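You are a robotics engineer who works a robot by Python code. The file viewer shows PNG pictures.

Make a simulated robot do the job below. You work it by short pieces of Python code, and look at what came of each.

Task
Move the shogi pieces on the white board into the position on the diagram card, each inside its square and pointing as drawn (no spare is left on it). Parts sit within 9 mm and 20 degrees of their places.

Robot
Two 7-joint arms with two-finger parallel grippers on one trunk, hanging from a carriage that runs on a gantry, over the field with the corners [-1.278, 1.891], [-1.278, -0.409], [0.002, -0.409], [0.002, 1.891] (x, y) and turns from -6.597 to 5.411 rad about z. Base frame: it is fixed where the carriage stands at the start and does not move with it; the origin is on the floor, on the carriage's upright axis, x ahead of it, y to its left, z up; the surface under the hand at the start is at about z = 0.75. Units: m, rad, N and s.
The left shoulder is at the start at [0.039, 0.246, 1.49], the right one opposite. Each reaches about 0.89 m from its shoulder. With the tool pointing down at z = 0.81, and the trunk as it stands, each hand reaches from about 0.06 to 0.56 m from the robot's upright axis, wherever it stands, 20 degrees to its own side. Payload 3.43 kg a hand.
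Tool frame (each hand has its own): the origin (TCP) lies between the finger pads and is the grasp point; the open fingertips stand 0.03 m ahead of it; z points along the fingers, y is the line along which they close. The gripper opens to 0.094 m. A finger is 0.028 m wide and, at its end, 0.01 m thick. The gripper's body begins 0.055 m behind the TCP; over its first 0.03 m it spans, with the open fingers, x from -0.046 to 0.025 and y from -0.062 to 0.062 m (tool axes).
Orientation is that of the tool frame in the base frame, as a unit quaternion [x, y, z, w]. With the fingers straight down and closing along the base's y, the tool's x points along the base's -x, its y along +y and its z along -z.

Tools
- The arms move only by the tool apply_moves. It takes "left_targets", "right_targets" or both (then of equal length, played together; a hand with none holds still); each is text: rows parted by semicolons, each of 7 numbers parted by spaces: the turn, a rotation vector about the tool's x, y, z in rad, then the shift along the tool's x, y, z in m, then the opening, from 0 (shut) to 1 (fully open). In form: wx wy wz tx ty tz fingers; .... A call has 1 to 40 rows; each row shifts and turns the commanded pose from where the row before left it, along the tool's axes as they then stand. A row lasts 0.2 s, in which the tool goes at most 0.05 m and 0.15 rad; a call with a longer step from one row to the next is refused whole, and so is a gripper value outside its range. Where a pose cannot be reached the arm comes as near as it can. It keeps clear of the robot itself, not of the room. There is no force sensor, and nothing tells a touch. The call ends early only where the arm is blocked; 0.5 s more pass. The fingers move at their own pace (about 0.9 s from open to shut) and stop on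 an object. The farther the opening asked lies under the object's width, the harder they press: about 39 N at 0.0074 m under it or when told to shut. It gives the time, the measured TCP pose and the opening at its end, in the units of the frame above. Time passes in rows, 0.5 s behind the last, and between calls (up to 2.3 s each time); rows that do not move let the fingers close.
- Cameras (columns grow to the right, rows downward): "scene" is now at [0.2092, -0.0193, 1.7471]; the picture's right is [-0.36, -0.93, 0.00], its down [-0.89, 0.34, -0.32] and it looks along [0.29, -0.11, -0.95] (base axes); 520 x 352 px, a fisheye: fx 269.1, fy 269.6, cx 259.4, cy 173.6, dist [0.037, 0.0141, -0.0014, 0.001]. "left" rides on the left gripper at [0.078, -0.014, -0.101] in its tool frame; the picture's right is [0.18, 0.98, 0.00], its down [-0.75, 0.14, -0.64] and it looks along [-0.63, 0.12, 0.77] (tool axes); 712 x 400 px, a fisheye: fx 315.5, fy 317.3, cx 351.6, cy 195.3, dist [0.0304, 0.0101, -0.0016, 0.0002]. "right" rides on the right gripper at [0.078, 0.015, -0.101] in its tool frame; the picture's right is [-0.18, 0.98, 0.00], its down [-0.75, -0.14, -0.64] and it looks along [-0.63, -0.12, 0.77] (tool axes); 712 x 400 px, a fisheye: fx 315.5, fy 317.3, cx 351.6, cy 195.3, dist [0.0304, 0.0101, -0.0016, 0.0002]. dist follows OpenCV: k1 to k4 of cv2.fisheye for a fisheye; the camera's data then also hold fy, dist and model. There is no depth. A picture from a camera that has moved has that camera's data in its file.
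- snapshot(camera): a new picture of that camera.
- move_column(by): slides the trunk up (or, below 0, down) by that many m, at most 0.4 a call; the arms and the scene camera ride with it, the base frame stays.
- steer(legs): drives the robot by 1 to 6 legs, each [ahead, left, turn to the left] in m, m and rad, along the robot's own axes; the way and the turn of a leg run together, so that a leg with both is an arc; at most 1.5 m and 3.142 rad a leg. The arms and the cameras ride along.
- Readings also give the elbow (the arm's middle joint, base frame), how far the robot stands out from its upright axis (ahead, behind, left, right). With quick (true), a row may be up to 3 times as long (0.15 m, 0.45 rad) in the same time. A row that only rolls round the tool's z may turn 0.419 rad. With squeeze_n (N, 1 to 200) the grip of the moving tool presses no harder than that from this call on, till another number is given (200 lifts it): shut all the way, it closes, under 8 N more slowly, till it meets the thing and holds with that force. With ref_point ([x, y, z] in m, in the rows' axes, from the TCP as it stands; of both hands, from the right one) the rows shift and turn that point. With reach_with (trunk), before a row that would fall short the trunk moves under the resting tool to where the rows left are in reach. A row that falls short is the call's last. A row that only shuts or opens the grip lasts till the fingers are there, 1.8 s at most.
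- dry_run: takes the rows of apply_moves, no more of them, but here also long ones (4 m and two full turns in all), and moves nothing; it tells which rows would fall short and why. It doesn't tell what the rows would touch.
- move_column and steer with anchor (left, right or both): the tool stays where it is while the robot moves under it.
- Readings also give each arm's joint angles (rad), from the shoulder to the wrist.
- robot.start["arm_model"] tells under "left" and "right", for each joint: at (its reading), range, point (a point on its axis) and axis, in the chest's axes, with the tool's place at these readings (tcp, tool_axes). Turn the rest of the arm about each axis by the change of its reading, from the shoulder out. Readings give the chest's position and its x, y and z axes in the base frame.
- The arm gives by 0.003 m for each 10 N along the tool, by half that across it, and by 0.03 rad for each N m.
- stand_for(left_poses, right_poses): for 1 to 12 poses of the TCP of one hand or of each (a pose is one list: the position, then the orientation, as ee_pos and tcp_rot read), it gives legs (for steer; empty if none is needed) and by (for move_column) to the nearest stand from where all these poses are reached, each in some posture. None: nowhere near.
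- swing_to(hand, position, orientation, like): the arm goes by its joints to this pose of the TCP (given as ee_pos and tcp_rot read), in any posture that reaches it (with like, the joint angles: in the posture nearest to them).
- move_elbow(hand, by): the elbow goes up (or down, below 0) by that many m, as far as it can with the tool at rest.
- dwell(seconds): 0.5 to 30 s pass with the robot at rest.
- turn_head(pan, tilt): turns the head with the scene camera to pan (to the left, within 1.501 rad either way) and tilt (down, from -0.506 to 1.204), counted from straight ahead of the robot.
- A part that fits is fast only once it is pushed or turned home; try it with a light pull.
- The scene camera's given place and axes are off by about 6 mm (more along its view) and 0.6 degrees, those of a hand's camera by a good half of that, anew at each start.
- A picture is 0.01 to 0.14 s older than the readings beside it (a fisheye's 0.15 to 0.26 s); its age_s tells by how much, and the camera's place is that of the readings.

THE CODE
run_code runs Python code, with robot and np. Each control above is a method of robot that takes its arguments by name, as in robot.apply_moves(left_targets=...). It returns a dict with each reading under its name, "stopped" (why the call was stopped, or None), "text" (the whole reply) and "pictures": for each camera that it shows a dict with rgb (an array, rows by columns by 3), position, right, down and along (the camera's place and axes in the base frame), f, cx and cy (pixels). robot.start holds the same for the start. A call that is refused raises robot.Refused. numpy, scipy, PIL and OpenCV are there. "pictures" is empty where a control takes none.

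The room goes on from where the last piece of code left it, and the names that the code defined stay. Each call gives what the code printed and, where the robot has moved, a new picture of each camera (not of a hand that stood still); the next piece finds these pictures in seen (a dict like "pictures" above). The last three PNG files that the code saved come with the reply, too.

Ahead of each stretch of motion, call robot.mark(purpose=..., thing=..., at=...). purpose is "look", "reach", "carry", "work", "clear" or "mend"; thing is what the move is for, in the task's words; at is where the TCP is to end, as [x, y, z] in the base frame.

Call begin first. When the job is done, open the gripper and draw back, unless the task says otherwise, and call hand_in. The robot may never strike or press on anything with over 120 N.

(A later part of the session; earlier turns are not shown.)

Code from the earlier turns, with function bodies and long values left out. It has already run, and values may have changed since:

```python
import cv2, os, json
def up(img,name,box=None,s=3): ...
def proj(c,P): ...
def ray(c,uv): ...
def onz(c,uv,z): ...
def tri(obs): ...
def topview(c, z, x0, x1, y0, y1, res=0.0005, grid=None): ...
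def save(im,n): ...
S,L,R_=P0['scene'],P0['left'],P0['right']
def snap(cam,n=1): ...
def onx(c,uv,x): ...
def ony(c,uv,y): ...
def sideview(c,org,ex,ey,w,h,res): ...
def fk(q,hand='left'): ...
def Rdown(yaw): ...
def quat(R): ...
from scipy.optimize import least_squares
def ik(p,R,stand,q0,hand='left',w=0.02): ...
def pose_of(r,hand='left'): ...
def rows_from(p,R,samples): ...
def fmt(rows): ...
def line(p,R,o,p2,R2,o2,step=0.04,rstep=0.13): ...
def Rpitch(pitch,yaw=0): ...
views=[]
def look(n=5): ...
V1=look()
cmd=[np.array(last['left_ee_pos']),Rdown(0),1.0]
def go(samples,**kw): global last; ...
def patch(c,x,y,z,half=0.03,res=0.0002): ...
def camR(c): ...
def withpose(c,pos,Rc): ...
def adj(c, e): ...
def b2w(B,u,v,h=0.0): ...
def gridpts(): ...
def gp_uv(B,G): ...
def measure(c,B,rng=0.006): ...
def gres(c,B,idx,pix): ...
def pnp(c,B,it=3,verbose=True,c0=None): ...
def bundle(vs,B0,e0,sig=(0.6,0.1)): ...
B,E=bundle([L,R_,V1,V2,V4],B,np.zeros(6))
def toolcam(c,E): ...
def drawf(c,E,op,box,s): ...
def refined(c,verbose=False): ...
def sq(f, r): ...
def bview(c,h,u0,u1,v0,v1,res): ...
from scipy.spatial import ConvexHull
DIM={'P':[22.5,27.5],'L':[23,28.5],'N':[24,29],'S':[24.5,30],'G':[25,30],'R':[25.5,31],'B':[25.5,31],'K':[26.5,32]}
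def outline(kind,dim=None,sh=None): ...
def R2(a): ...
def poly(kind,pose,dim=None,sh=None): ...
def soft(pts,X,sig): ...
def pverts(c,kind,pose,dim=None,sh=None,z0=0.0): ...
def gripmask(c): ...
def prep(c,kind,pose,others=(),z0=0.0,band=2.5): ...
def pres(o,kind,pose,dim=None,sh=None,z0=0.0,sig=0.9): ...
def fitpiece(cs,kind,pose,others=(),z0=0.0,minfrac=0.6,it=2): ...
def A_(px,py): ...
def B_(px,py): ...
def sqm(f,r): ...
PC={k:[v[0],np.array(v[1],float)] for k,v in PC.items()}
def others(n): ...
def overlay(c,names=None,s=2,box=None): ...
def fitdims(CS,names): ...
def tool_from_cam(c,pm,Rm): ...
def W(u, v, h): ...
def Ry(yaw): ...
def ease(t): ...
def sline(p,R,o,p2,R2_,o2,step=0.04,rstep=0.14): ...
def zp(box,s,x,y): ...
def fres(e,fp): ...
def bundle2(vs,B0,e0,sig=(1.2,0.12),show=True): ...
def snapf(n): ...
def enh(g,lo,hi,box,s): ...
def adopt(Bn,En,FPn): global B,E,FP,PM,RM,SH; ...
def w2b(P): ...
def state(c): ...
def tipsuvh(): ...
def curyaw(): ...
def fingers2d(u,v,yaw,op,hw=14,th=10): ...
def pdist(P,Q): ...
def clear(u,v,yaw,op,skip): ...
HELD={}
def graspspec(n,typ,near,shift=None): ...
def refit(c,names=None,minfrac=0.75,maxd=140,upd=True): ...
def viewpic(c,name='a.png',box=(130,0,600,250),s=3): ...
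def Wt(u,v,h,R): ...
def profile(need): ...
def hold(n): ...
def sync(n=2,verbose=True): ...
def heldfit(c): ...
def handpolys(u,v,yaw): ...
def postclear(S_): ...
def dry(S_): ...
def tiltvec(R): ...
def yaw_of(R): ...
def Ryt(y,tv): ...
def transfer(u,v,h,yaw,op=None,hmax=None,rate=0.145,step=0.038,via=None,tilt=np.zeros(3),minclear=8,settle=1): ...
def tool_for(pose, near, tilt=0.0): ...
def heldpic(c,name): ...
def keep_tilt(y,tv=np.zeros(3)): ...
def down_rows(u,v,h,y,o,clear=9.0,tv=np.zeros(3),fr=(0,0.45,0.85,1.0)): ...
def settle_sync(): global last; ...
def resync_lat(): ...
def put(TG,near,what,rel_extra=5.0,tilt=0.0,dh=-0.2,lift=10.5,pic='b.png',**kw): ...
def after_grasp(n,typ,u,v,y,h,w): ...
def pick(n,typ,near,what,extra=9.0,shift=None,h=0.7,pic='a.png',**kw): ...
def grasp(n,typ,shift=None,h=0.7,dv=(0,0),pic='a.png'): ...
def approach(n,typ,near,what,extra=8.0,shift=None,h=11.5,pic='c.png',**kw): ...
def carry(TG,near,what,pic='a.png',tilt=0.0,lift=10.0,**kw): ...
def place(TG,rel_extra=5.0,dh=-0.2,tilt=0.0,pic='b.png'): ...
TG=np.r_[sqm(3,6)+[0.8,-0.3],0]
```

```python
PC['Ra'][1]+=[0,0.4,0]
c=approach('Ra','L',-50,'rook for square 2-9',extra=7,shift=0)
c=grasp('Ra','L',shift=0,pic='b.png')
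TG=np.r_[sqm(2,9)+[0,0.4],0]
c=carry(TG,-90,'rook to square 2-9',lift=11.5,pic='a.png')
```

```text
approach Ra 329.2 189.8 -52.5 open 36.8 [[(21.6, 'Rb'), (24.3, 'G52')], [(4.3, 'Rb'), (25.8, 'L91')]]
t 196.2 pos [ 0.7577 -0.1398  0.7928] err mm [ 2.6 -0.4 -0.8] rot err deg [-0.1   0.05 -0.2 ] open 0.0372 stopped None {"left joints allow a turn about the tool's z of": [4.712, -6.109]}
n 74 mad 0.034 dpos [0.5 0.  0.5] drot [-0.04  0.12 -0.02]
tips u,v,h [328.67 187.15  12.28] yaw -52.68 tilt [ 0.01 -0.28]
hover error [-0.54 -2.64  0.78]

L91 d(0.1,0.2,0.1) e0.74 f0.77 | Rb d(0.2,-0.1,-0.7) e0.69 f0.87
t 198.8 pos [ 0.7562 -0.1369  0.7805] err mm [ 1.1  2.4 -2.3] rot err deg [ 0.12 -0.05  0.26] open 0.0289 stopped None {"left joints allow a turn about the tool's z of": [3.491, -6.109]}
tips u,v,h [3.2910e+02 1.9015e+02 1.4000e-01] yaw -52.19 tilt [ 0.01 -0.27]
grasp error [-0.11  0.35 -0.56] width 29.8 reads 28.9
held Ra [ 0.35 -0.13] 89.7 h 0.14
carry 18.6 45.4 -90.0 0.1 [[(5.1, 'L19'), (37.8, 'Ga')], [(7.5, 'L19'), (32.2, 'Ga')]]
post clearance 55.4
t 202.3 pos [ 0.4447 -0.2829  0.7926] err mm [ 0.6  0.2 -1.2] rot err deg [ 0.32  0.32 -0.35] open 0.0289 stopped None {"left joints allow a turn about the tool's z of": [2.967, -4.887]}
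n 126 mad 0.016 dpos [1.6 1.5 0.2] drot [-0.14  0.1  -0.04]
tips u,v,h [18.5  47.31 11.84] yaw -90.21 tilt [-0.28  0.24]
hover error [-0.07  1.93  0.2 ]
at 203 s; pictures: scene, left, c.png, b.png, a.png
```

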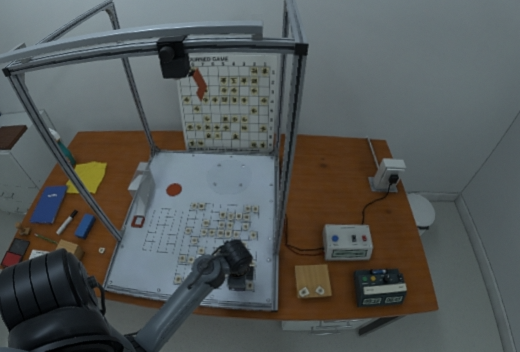

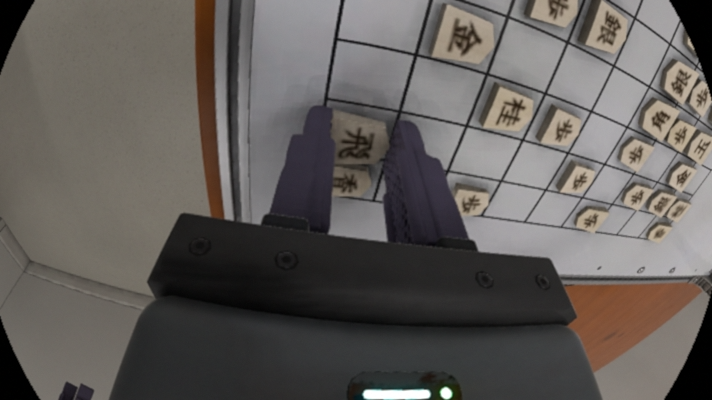

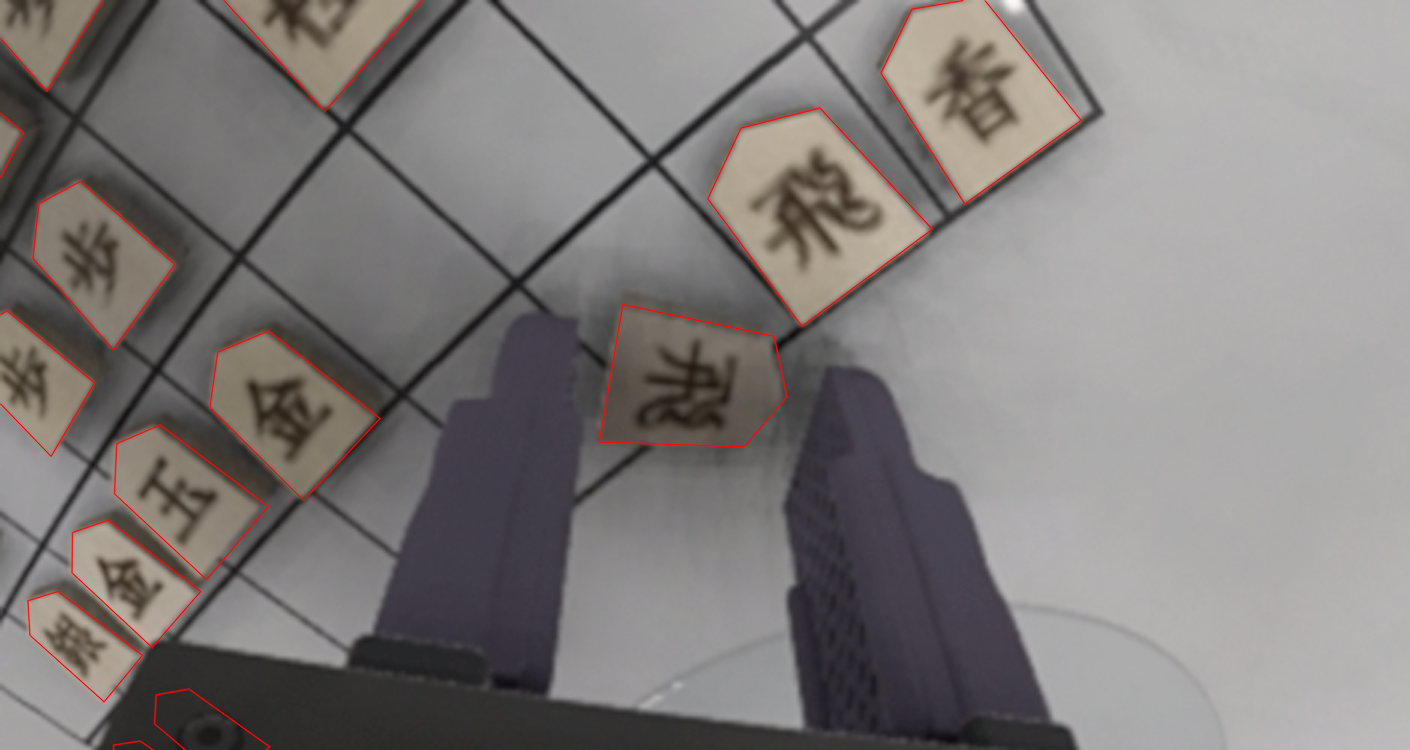

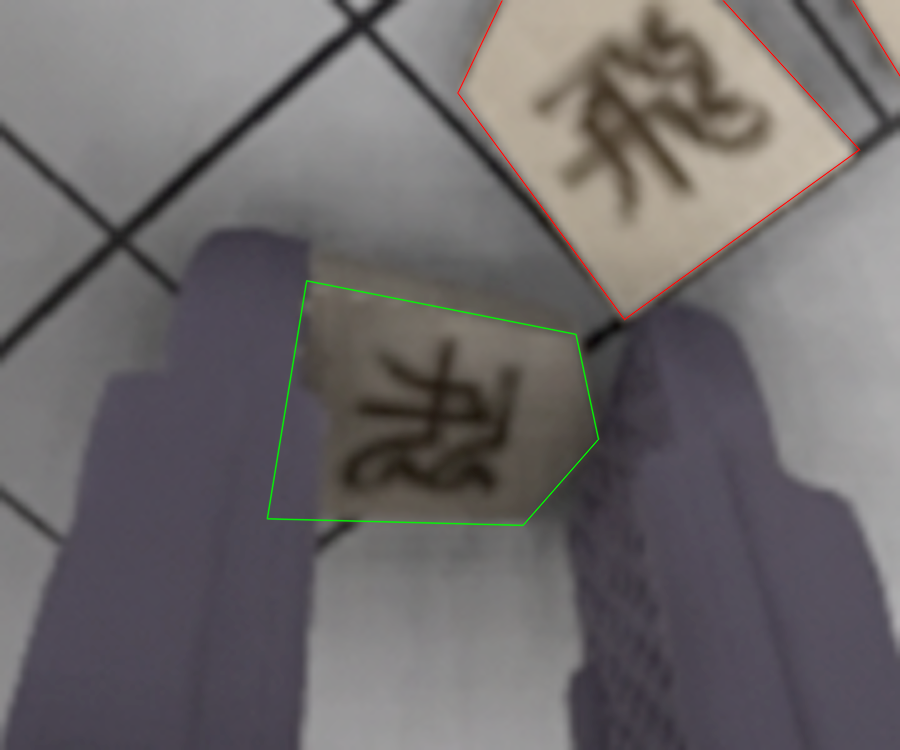

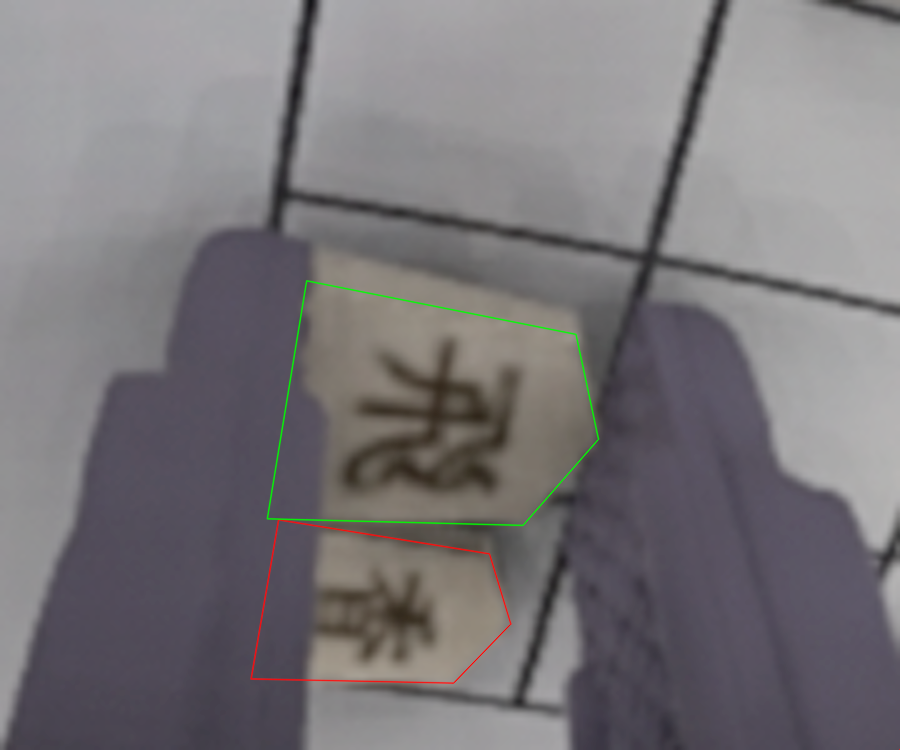

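```python
TG=np.r_[sqm(2,9),0]
c=place(TG,5,pic='a.png')
t1=tri([(R_['ref'],(195,24)),(V1['ref'],(47,11))]); t2=tri([(R_['ref'],(234,6)),(V1['ref'],(72,4))])
print(w2b(t1[0]),t1[1],w2b(t2[0]),t2[1])
g=w2b(t1[0])
cand=[]
for i,v in enumerate(views):
    if 'ref' not in v: continue
    q=proj(v['ref'],t1[0])
    if 15<q[0]<700 and 5<q[1]<390:
        gm=gripmask(v)
        if not gm[int(q[1]),int(q[0])] and v['rgb'][int(q[1])-3:int(q[1])+4,int(q[0])-3:int(q[0])+4].mean()>70: cand.append(i)
print(cand)
ims=[bview(v['ref'],g[2]/1e3,(g[0]-45)/1e3,(g[0]+45.01)/1e3,(g[1]-45)/1e3,(g[1]+90.01)/1e3,0.0003) for v in [R_]+[views[i] for i in cand]][:9]
while len(ims)%3: ims.append(ims[0]*0)
save(np.vstack([np.hstack(ims[i:i+3]) for i in range(0,len(ims),3)]),'b.png')
```

```text
place Ra 18.6 45.0 -90.0 open 34.8 [[(4.7, 'L19'), (40.9, 'Ga')], [(10.0, 'L19'), (32.6, 'Ga')]]
t 204.4 pos [ 0.4458 -0.2828  0.7803] err mm [ 1.5  0.8 -1.8] rot err deg [ 0.09  0.05 -0.18] open 0.0348 stopped None {"left joints allow a turn about the tool's z of": [3.142, -4.887]}
tips u,v,h [20.03 46.13  0.1 ] yaw -90.25 tilt [-0.25  0.26]
place error [ 1.45  1.15 -0.  ]
Ra now [20.  45.8 -0.3]
[   1.34652357 -208.0351436    21.64709701] [array([0.2, 0.3]), array([-0.1, -0.3])] [  -3.67272504 -158.18756195   22.76343555] [array([-0.1, -0.3]), array([0.1, 0.2])]
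[0, 52, 53, 66, 67]
at 204 s; pictures: scene, left, a.png, b.png
```

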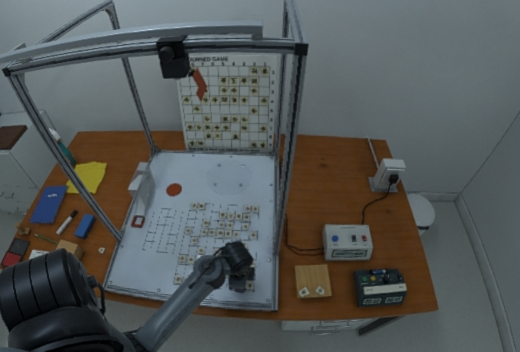

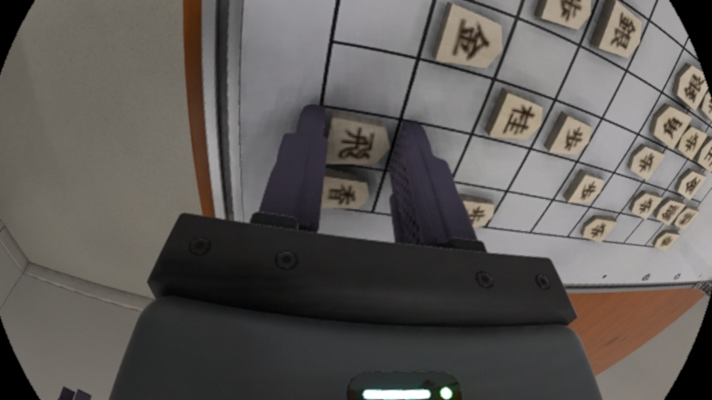

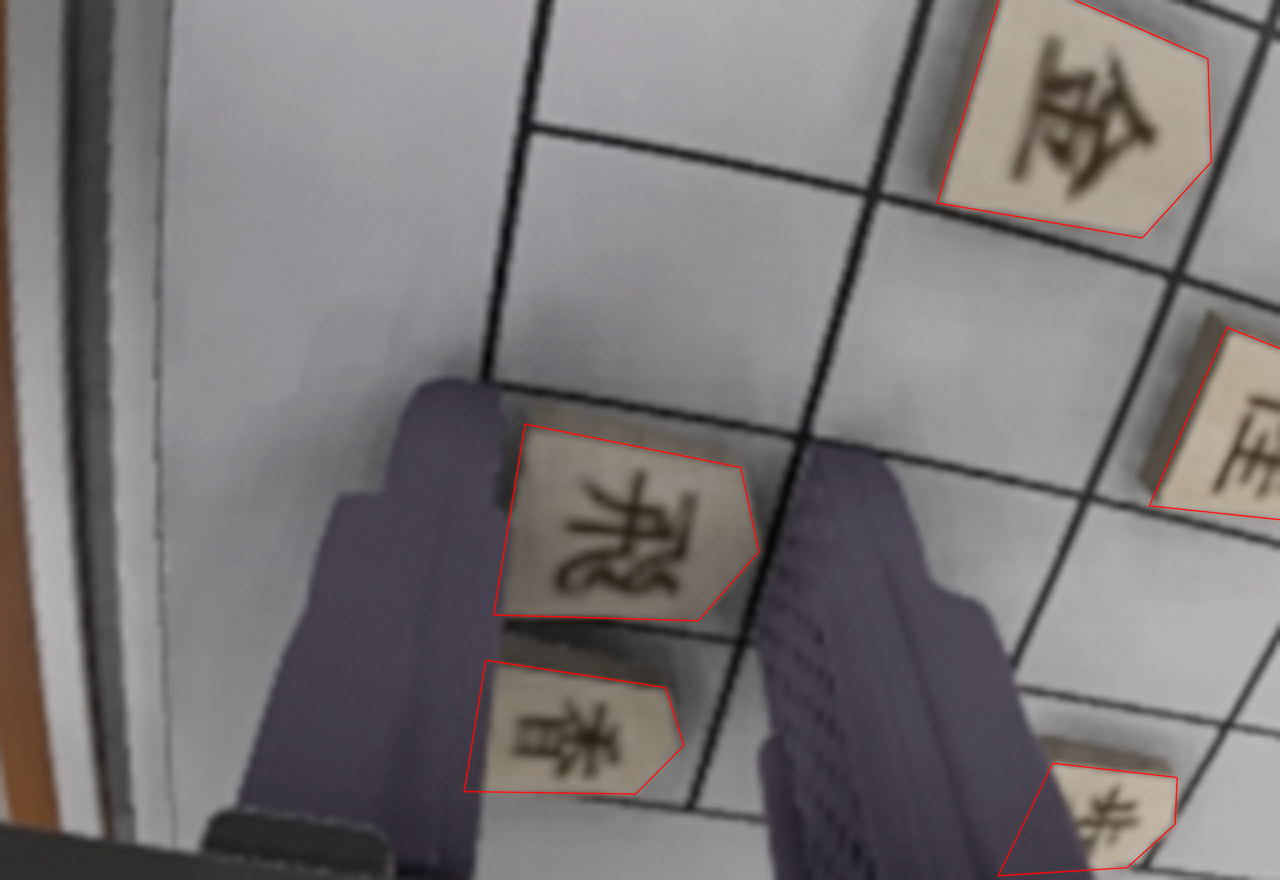

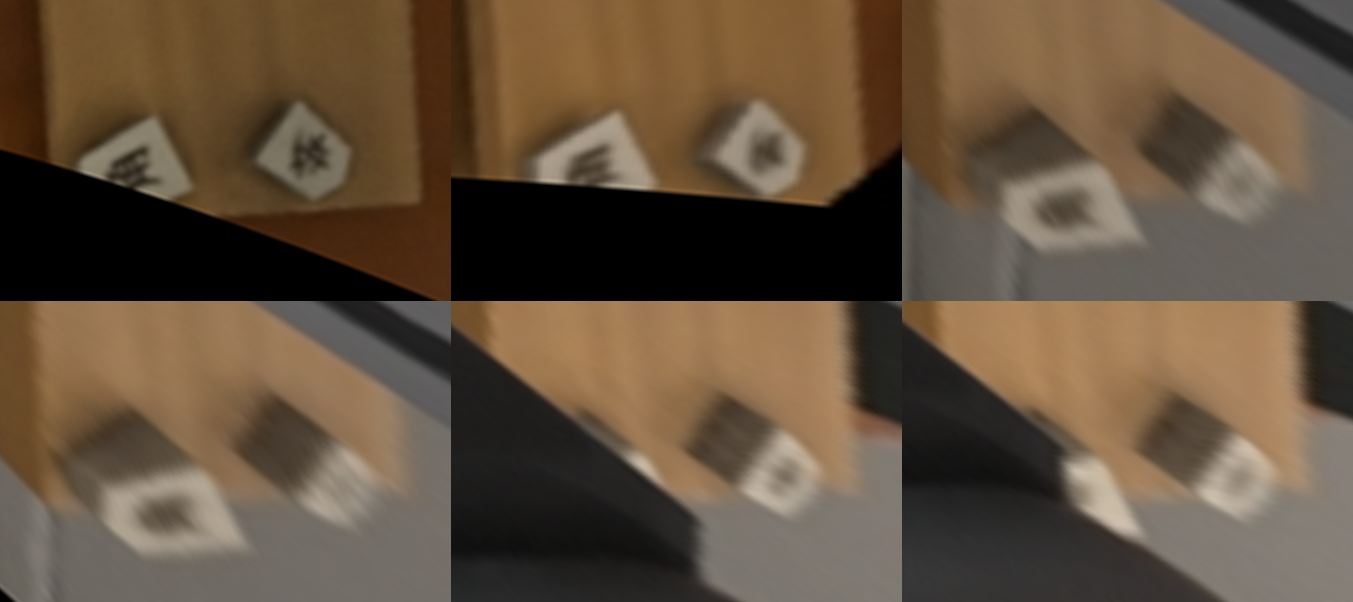

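```python
def topcolor(c,kind,pose,z0=0.0):
    top,_=pverts(c,kind,pose,z0=z0); m=np.zeros((400*4,712*4),np.uint8); ctr=top.mean(0); t=ctr+(top-ctr)*0.8
    cv2.fillPoly(m,[((t+0.5)*4).astype(np.int32)],1); m=cv2.resize(m.astype(np.float32),(712,400),interpolation=cv2.INTER_AREA)>0.9
    v=c['rgb'][m].astype(float)
    if len(v)<10: return None
    v=v[v.mean(1)>np.percentile(v.mean(1),60)].mean(0); return v
def fitz(cs,kind,x0,it=3,band=2.0,free=(0,1,2,3)):
    x=np.array(x0,float); free=list(free)
    for k in range(it):
        os_=[o for o in (prep(c,kind,x[:3],(),x[3],band) for c in cs) if o and o['frac']>0.35]
        def f(y):
            xx=x.copy(); xx[free]=y; return np.concatenate([pres(o,kind,xx[:3],z0=xx[3]) for o in os_])
        s=least_squares(f,x[free],loss='soft_l1',x_scale=np.array([1,1,4,1])[free]); x[free]=s.x
    return x,np.sqrt(np.mean(s.fun**2)),len(os_)
xs,e,n=fitz([R_['ref'],V1['ref']],'P',[1,-206,-128,16]); print('stand pawn',xs.round(1),e,n)
xs2,e,n=fitz([R_['ref'],V1['ref'],views[66]['ref'],views[67]['ref'],views[52]['ref']],'P',xs+[0,0,0,3]); print('stand pawn',xs2.round(1),e,n)
tb1=w2b(tri([(L['ref'],(518,30)),(V1['ref'],(621,87))])[0]); tb2=w2b(tri([(L['ref'],(482,113)),(V1['ref'],(583,151))])[0])
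xa,e,n=fitz([L['ref'],V1['ref']],'P',[tb1[0],tb1[1],-35,tb1[2]-5.5]); print('table 1',xa.round(1),e,n)
xb,e,n=fitz([L['ref'],V1['ref']],'P',[tb2[0],tb2[1],82,tb2[2]-5.5]); print('table 2',xb.round(1),e,n)
for cn,c_ in (('V1',V1),('R',R_),('L',L)):
    print(cn)
    for nm,p,z in [('stand',xs[:3],xs[3]),('table1',xa[:3],xa[3]),('table2',xb[:3],xb[3])]+[(n,PC[n][1],0) for n in ('P17','P57','P67','P87','P97','P76','P53','P43','P23')]:
        v=topcolor(c_['ref'],'P',p,z)
        if v is not None and v.mean()>90: print('  ',nm,v.round(0),(v/v[1]).round(3))
```

```text
stand pawn [  -0.6 -208.9 -126.3   18.9] 0.6282227784066278 2
stand pawn [  -1.  -206.  -127.7   22. ] 1.706098840373521 5
table 1 [-26.2 601.2 -32.8 -30.2] 0.7918920351022992 2
table 2 [ 96.8 600.5  77.6 -30.5] 0.8466462377577603 2
V1
   stand [154. 141. 124.] [1.088 1.    0.876]
   table1 [194. 175. 147.] [1.111 1.    0.84 ]
   table2 [188. 169. 146.] [1.112 1.    0.863]
   P17 [161. 148. 130.] [1.086 1.    0.879]
   P57 [178. 164. 147.] [1.083 1.    0.891]
   P67 [179. 166. 147.] [1.082 1.    0.886]
   P87 [189. 174. 152.] [1.084 1.    0.875]
   P97 [183. 169. 147.] [1.086 1.    0.869]
   P76 [180. 165. 143.] [1.089 1.    0.867]
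   P53 [178. 165. 149.] [1.079 1.    0.899]
   P43 [174. 159. 137.] [1.09  1.    0.862]
R
   stand [121. 113.  95.] [1.07  1.    0.844]
   P17 [145. 137. 117.] [1.064 1.    0.859]
   P57 [153. 144. 125.] [1.064 1.    0.866]
   P67 [150. 142. 121.] [1.062 1.    0.857]
   P87 [153. 144. 122.] [1.065 1.    0.85 ]
   P97 [146. 136. 114.] [1.067 1.    0.839]
   P76 [147. 138. 116.] [1.066 1.    0.841]
   P23 [147. 138. 120.] [1.062 1.    0.867]
L
   table1 [188. 170. 143.] [1.105 1.    0.841]
   table2 [184. 167. 144.] [1.101 1.    0.863]
   P17 [156. 145. 129.] [1.083 1.    0.89 ]
   P57 [169. 156. 139.] [1.084 1.    0.887]
   P67 [169. 156. 138.] [1.083 1.    0.883]
   P87 [176. 162. 141.] [1.086 1.    0.873]
   P97 [169. 155. 134.] [1.091 1.    0.864]
   P76 [168. 154. 133.] [1.089 1.    0.866]
   P53 [162. 151. 135.] [1.079 1.    0.899]
   P43 [159. 146. 126.] [1.088 1.    0.863]
   P23 [160. 148. 132.] [1.082 1.    0.896]
at 204 s; pictures: none, as the robot has not moved
```

```python
PS=np.array([-0.6,-208.9,-126.3]); ZS=20.0
S_=transfer(PS[0],PS[1],ZS+17,PS[2]+90,DIM['P'][1]+9,hmax=50,settle=0)
print([w2b(p+R[:,2]*0.03).round(0).tolist() for p,R,o in S_])
robot.mark(purpose="reach",thing="pawn on the stand, for square 4-6",at=W(PS[0],PS[1],ZS+1).tolist())
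go(S_); last=robot.dwell(seconds=0.5)
c=look(3); c['ref']=adj(c,E); p_,R__=state(c)
idx,pix=measure(c['ref'],B,0.009); print('grid points',len(idx))
x1,e,n=fitz([c['ref']],'P',np.r_[PS,ZS]); print(x1.round(1),e)
im=cv2.resize(c['rgb'][20:230,230:500],None,fx=5,fy=5,interpolation=cv2.INTER_CUBIC); im=(np.clip((im/255.)**0.75,0,1)*255).astype(np.uint8)
for xx,col in ((np.r_[PS,ZS],(255,0,0)),(x1,(0,255,0))):
    tp,_=pverts(c['ref'],'P',xx[:3],z0=xx[3]); cv2.polylines(im,[(((tp-[230,20]+0.5)*5-0.5)*16).round().astype(np.int32)],True,col,1,cv2.LINE_AA,4)
save(im,'a.png')
```

```text
post clearance 46.7
[[20.0, 46.0, 4.0], [20.0, 46.0, 12.0], [19.0, 35.0, 26.0], [17.0, 11.0, 36.0], [14.0, -26.0, 43.0], [11.0, -63.0, 48.0], [8.0, -100.0, 51.0], [5.0, -137.0, 51.0], [2.0, -174.0, 49.0], [0.0, -198.0, 45.0], [-1.0, -209.0, 37.0]]
t 207.1 pos [ 0.425  -0.5349  0.8176] err mm [ 0.7  2.4 -1.5] rot err deg [ 0.25 -0.33  0.33] open 0.0348 stopped None {"left joints allow a turn about the tool's z of": [4.887, -2.793]}
tips u,v,h [   1.02 -209.19   36.74] yaw -35.95 tilt [0.35 0.08]
grid points 49
[ -11.3 -205.9 -124.2   42.9] 1.2179712326871146
at 208 s; pictures: scene, left, a.png
```

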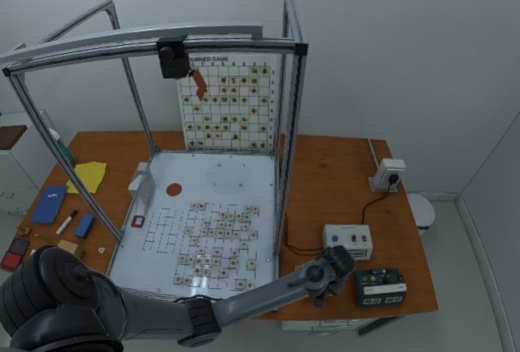

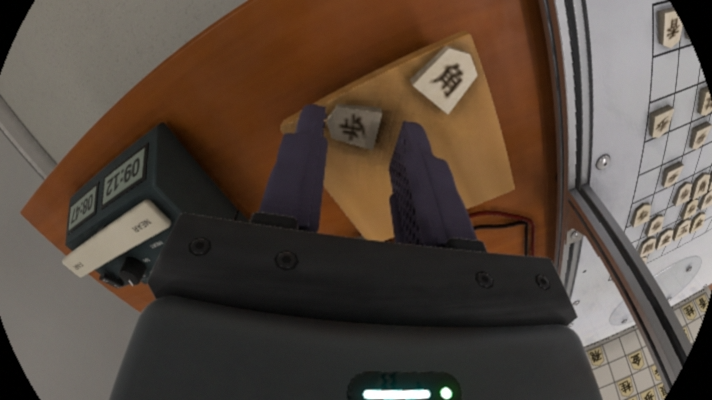

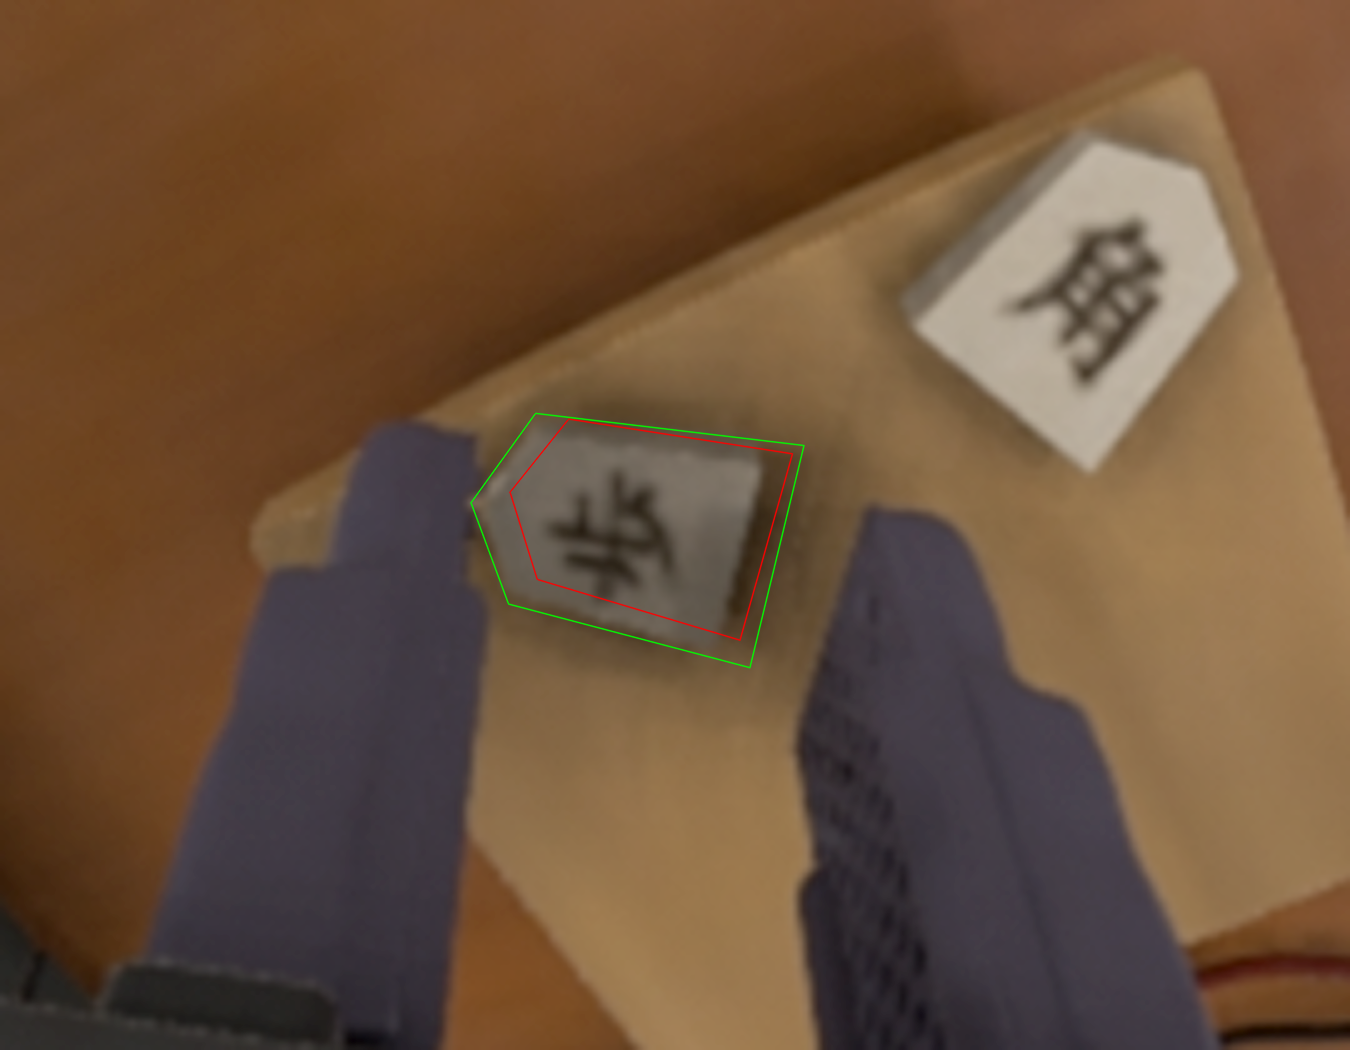

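```python
HS=c
e0=np.zeros(6); c0=adj(HS,E)
for k in range(3):
    idx,pix=measure(adj(c0,e0),B,0.009 if k==0 else 0.006)
    s=least_squares(lambda e:np.r_[gres(adj(c0,e),B,idx,pix),e[:3]/0.001*0.2,e[3:]/0.002*0.2],e0,loss='soft_l1',f_scale=0.2); e0=s.x
HS['ref']=adj(c0,e0); print(len(idx),np.median(abs(gres(HS['ref'],B,idx,pix))),(camR(c0)@e0[:3]*1e3).round(2),np.degrees(camR(c0)@e0[3:]).round(2)); state(HS)
def fitz2(cs,kind,x0,free=(0,1,2,3),wl=1/25.):
    x=np.array(x0,float); free=list(free)
    for k in range(3):
        os_=[o for o in (prep(c,kind,x[:3],(),x[3],2.0) for c in cs) if o and o['frac']>0.25]
        for o in os_:
            v=o['c']['rgb'][o['X'][:,1].astype(int),o['X'][:,0].astype(int)].astype(float); o['rat']=(v[:,0]-v[:,2])/(v[:,0]+v[:,2])*100
        def f(y):
            xx=x.copy(); xx[free]=y; out=[]
            for o in os_:
                top,bot=pverts(o['c'],kind,xx[:3],z0=xx[3]); al=np.vstack([top,bot])
                mt,_=soft(top,o['X'],0.9); mh,_=soft(al[ConvexHull(al).vertices],o['X'],0.9); ms=np.maximum(mh-mt,0); A=np.stack([mt,ms,1-mh],1)
                for yv,w,pri in ((o['rat'],1/2.5,[10,15,33]),(o['lum'],wl,[140,80,100])):
                    co=np.linalg.solve(A.T@A+np.eye(3)*0.5,A.T@yv+0.5*np.array(pri)); out.append((A@co-yv)*w)
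            return np.concatenate(out)
        s=least_squares(f,x[free],loss='soft_l1',x_scale=np.array([1,1,4,1])[free]); x[free]=s.x
    return x.round(2),round(np.sqrt(np.mean(s.fun**2)),2),len(os_)
for cs in ([HS['ref']],[HS['ref'],V1['ref']],[HS['ref'],R_['ref']],[HS['ref'],V1['ref'],R_['ref']],[HS['ref'],views[66]['ref'],views[67]['ref']]):
    print('P',fitz2(cs,'P',[0,-211,-126,21]),'B',fitz2(cs,'B',[-7,-157,118,21]))
xP=fitz2([HS['ref']],'P',[0,-211,-126,20],free=(0,1,2))[0]; xB=fitz2([HS['ref']],'B',[-7,-157,118,20],free=(0,1,2))[0]; print(xP,xB)
print(topcolor(HS['ref'],'B',xB[:3],xB[3]),topcolor(HS['ref'],'P',xP[:3],xP[3]),topcolor(HS['ref'],'L',PC['L19'][1]),topcolor(HS['ref'],'P',PC['P17'][1]))
im=cv2.resize(HS['rgb'][30:170,300:500],None,fx=7,fy=7,interpolation=cv2.INTER_CUBIC); im=(np.clip((im/255.)**0.7,0,1)*255).astype(np.uint8)
for kd,xx in (('P',xP),('B',xB)):
    tp,_=pverts(HS['ref'],kd,xx[:3],z0=xx[3]); cv2.polylines(im,[(((tp-[300,30]+0.5)*7-0.5)*16).round().astype(np.int32)],True,(0,255,0),1,cv2.LINE_AA,4)
save(im,'a.png')
```

```text
51 0.027650986865537797 [-0.39  3.21  0.27] [-0.09  0.09 -0.07]
tips u,v,h [   0.38 -206.26   36.95] yaw -36.02 tilt [ 0.26 -0.01]
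P (array([  -1.6 , -209.06, -126.06,   21.53]), np.float64(0.89), 1) B (array([  -6.36, -154.74,  118.28,   20.88]), np.float64(0.7), 1)
P (array([  -0.76, -209.38, -126.21,   19.91]), np.float64(0.9), 2) B (array([  -6.36, -154.76,  118.16,   20.95]), np.float64(0.65), 2)
P (array([  -1.06, -209.28, -126.27,   20.51]), np.float64(0.86), 2) B (array([  -6.42, -154.79,  118.03,   21.1 ]), np.float64(0.7), 2)
P (array([  -0.88, -209.35, -126.35,   20.12]), np.float64(0.85), 3) B (array([  -6.37, -154.78,  117.97,   21.03]), np.float64(0.67), 3)
P (array([  -0.73, -209.41, -126.07,   19.83]), np.float64(1.0), 3) B (array([  -7.25, -155.  ,  118.34,   22.69]), np.float64(1.18), 2)
[  -0.84 -209.38 -126.18   20.  ] [  -5.94 -154.6   118.1    20.  ]
[170.55702479 156.66280992 136.96198347] [86.4408867  77.08866995 65.81527094] [178.77631579 164.90789474 146.68421053] [169.55421687 156.55421687 138.21686747]
at 208 s; pictures: a.png
```

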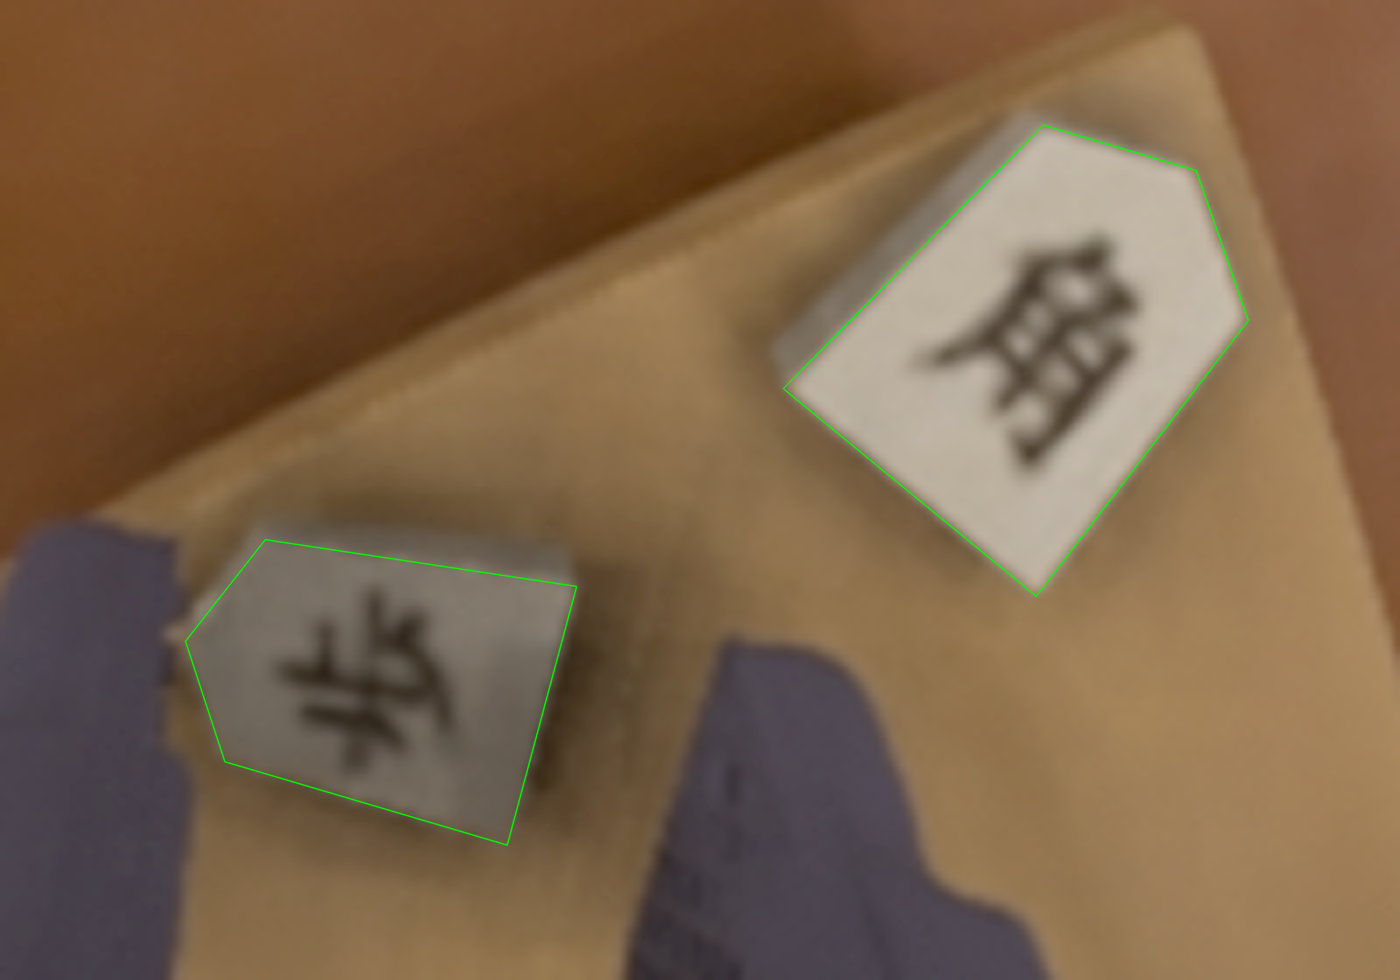

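```python
cmd[0],cmd[1]=state(HS)
PS=np.array([-1.05,-209.3,-126.2]); ZS=20.5
u,v,y=PS[0],PS[1],PS[2]+90
S_=down_rows(u,v,ZS+0.6,y,cmd[2],clear=ZS+11,fr=(0,0.3,0.65,0.9,1.0)); S_.append((S_[-1][0],S_[-1][1],0.0))
go(S_,squeeze_n=12)
c=look(3); c0=adj(c,E); e0=np.zeros(6)
for k in range(3):
    idx,pix=measure(adj(c0,e0),B,0.009 if k==0 else 0.006)
    if len(idx)<10: break
    s=least_squares(lambda e:np.r_[gres(adj(c0,e),B,idx,pix),e[:3]/0.001*0.2,e[3:]/0.002*0.2],e0,loss='soft_l1',f_scale=0.2); e0=s.x
c['ref']=adj(c0,e0); print(len(idx)); state(c)
print('bishop',fitz2([c['ref']],'B',[-6.2,-154.7,118,20.5]),'pawn',fitz2([c['ref']],'P',np.r_[PS,ZS],free=(0,1,2)))
PC['Ps']=['P',PS.copy()]
HELD.update(n='Ps',rel=np.zeros(2),ang=-90,h=0.6,w=DIM['P'][1],typ='L')
heldpic(c,'a.png')
```

```text
tips u,v,h [   0.38 -206.26   36.95] yaw -36.02 tilt [ 0.26 -0.01]
t 209.9 pos [ 0.4229 -0.54    0.8013] err mm [-0.8 -2.3 -1.9] rot err deg [0.05 0.01 0.23] open 0.0255 stopped None {"left joints allow a turn about the tool's z of": [6.109, -2.269]}
45
tips u,v,h [  -1.71 -209.83   21.26] yaw -36.02 tilt [ 0.24 -0.03]
bishop (array([  -6.37, -154.87,  118.11,   21.05]), np.float64(0.75), 1) pawn (array([  -0.76, -208.88, -126.09,   20.5 ]), np.float64(1.92), 1)
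at 210 s; pictures: scene, left, a.png
```

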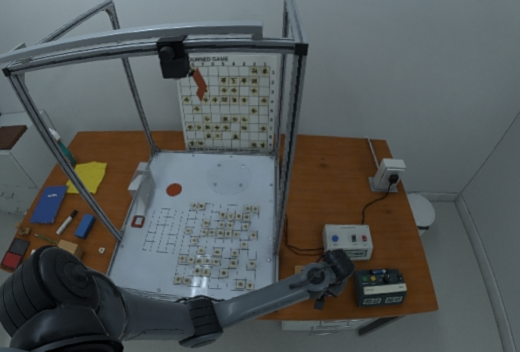

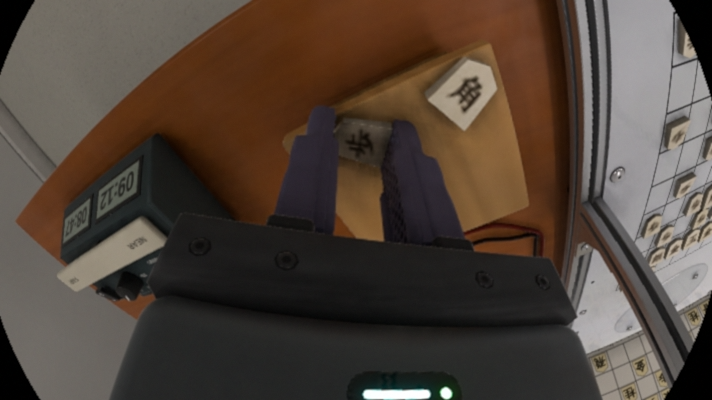

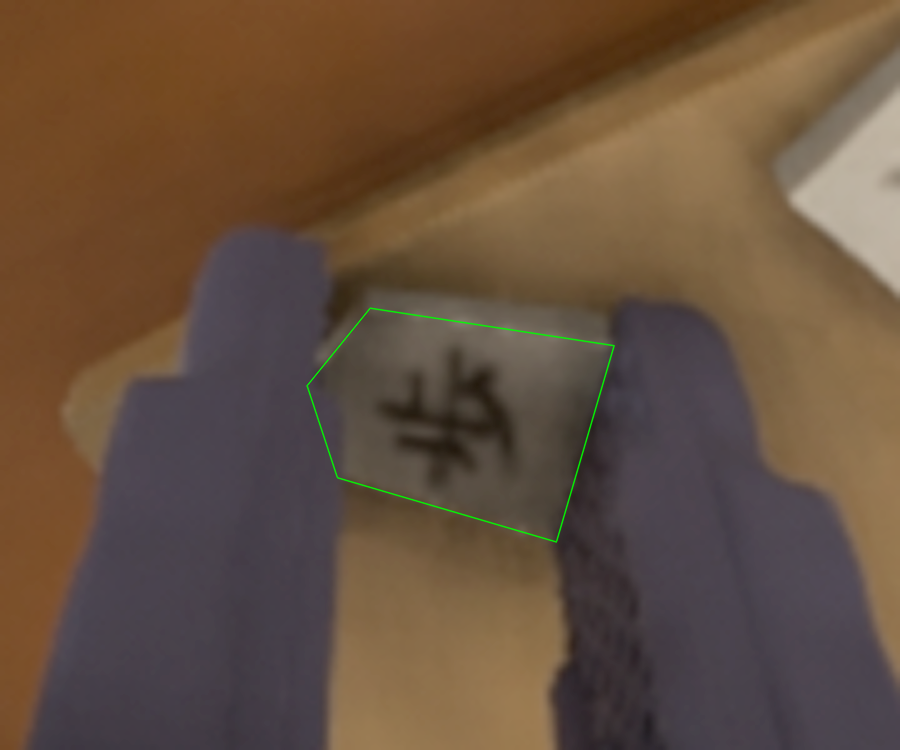

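```python
cmd[0],cmd[1]=state(c)
HELD['h']=0.4; HELD['rel']=np.array([0.2,0.0])
TG=np.r_[sqm(4,6)+[0.5,-0.3],0]
u,v,y,h,tv=tool_for(TG,90)
p0,R0=cmd[0].copy(),cmd[1].copy()
lift=[(p0+[0,0,d],R0,0.0) for d in (0.004,0.014)]
cmd[0]=lift[-1][0]
try: S_=lift+transfer(u,v,h+12,y,via=(0,10),hmax=41,settle=0,minclear=25)
finally: cmd[0]=p0
print([np.r_[w2b(p+R[:,2]*0.03),yaw_of(R)].round(0).tolist() for p,R,o in S_]); print(clear(u,v,y,25.5,'Ps'))
robot.mark(purpose="carry",thing="pawn to square 4-6",at=W(u,v,h).tolist())
go(S_); c=settle_sync(); print('hover error',(tipsuvh()-[u,v,h+12]).round(2)); heldpic(c,'a.png')
```

```text
tips u,v,h [  -1.71 -209.83   21.26] yaw -36.02 tilt [ 0.24 -0.03]
post clearance 25.3
[[-2.0, -210.0, 25.0, -36.0], [-2.0, -210.0, 35.0, -36.0], [-2.0, -202.0, 38.0, -34.0], [-1.0, -184.0, 40.0, -28.0], [1.0, -158.0, 41.0, -21.0], [3.0, -133.0, 42.0, -13.0], [7.0, -108.0, 43.0, -5.0], [12.0, -85.0, 43.0, 3.0], [18.0, -63.0, 43.0, 11.0], [24.0, -42.0, 42.0, 19.0], [32.0, -22.0, 41.0, 27.0], [41.0, -2.0, 40.0, 35.0], [51.0, 16.0, 38.0, 43.0], [62.0, 33.0, 35.0, 51.0], [74.0, 49.0, 33.0, 59.0], [87.0, 65.0, 30.0, 67.0], [100.0, 79.0, 26.0, 75.0], [115.0, 92.0, 22.0, 82.0], [126.0, 100.0, 18.0, 88.0], [131.0, 104.0, 12.0, 90.0]]
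[[(6.3, 'S39'), (6.8, 'Pd')], [(4.0, 'S39'), (4.8, 'Pd')]]
t 214.3 pos [ 0.5577 -0.2282  0.7892] err mm [ 1.5 -3.1 -5.3] rot err deg [ 0.32 -0.   -0.35] open 0.0255 stopped None {"left joints allow a turn about the tool's z of": [5.934, -2.094]}
n 152 mad 0.034 dpos [-0.7 -0.3 -1.2] drot [ 0.02 -0.01  0.01]
tips u,v,h [131.52  99.92  10.15] yaw 89.67 tilt [0.14 0.35]
hover error [ 0.98 -3.73 -2.25]
at 215 s; pictures: scene, left, a.png
```

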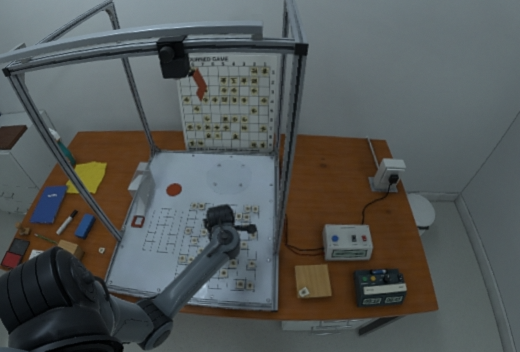

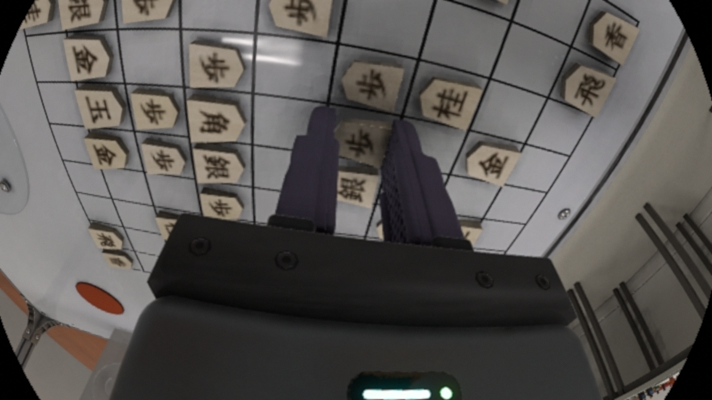

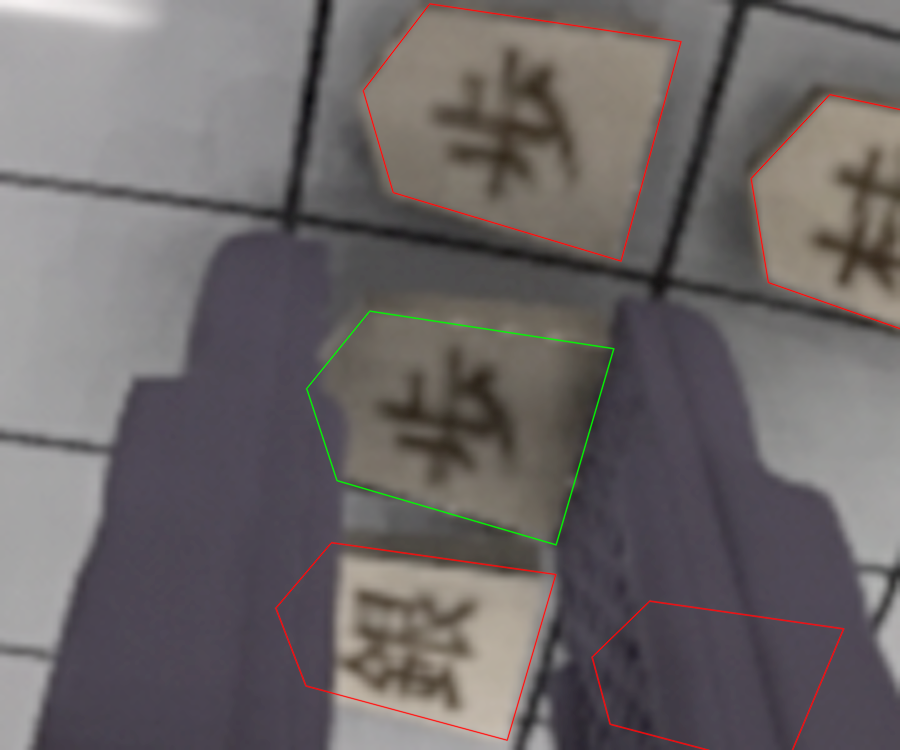

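```python
c=place(TG,5,pic='a.png')
S_=None
for hh in (55,42,32):
    try:
        S_=transfer(48,100,hh,0,94,hmax=(hh+12)/2+8,settle=0); break
    except RuntimeError as ex: print(hh,ex)
# keep the fingers narrow until they are well above the pieces
S_=[(p,R,(o if w2b(p+R[:,2]*0.03)[2]>19 else cmd[2])) for p,R,o in S_]
print([(round(w2b(p+R[:,2]*0.03)[2]),round(o,2)) for p,R,o in S_])
robot.mark(purpose="clear",thing="white board with the finished position",at=W(48,100,hh+210).tolist())
go(S_)
last=robot.move_column(by=0.21); print(last['text'])
last=robot.dwell(seconds=0.5)
VF=look(8); refined(VF,True)
save(bview(VF['ref'],0.005,-0.015,0.35,-0.02,0.29,0.0003),'b.png')
```

```text
place Ps 130.5 103.7 90.0 open 31.3 [[(8.8, 'Pd'), (8.9, 'S39')], [(4.0, 'S39'), (4.6, 'N29')]]
t 216.5 pos [ 0.5573 -0.2233  0.7839] err mm [1.2 1.9 1.6] rot err deg [-0.6   0.06 -0.02] open 0.0316 stopped None {"left joints allow a turn about the tool's z of": [6.109, -2.269]}
tips u,v,h [130.76 104.29   1.78] yaw 90.14 tilt [ 0.17 -0.15]
place error [0.22 0.64 1.58]
Ps now [1.308e+02 1.045e+02 1.000e-01]
post clearance 42.3
[(6, np.float64(0.33)), (14, np.float64(0.33)), (20, 1.0), (24, 1.0), (29, 1.0), (33, 1.0), (36, 1.0), (40, 1.0), (43, 1.0), (46, 1.0), (48, 1.0), (51, 1.0), (52, 1.0), (54, 1.0), (55, 1.0)]
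t 219.9 pos [ 0.4725 -0.2296  0.8369] err mm [-1.2 -1.1 -0.2] rot err deg [ 0.23 -0.    0.03] open 0.0941 stopped None {"left joints allow a turn about the tool's z of": [2.269, -3.142]}
t: 223.0
left_ee_pos: [0.4751, -0.2295, 1.0454]
left_tcp_rot: [-0.001, 1.0, 0.002, 0.0]
left_opening: 0.0941
left_joint angles: [-0.281, -0.009, 0.278, 2.011, 0.368, -1.751, 0.26]
left_elbow: [0.166, -0.0438, 1.2057]
right_ee_pos: [0.0003, -0.8406, 1.0584]
right_tcp_rot: [0.431, 0.902, -0.001, -0.001]
right_opening: 0.094
right_joint angles: [0.227, 0.054, 0.321, 1.511, -0.129, -1.745, -0.197]
right_elbow: [-0.1286, -0.5043, 1.2188]
trunk travel left (down, up): [-0.693, 0.088]
robot x, y, heading: [-0.0082, -0.2253, -0.894]
stands out: [0.536, 0.094, 0.426, 0.442]
chest position: [-0.0115, -0.2211, 1.5393]
chest axes: [[0.6288, -0.7775, 0.0], [0.7775, 0.6288, 0.0], [0.0, 0.0, 1.0]]
head pan, tilt: [0.93, 0.848]
n 320 mad 0.103 dpos [ 0.4  0.5 -1.4] drot [-0.02 -0.06 -0.03]
at 224 s; pictures: scene, right, left, a.png, b.png
```

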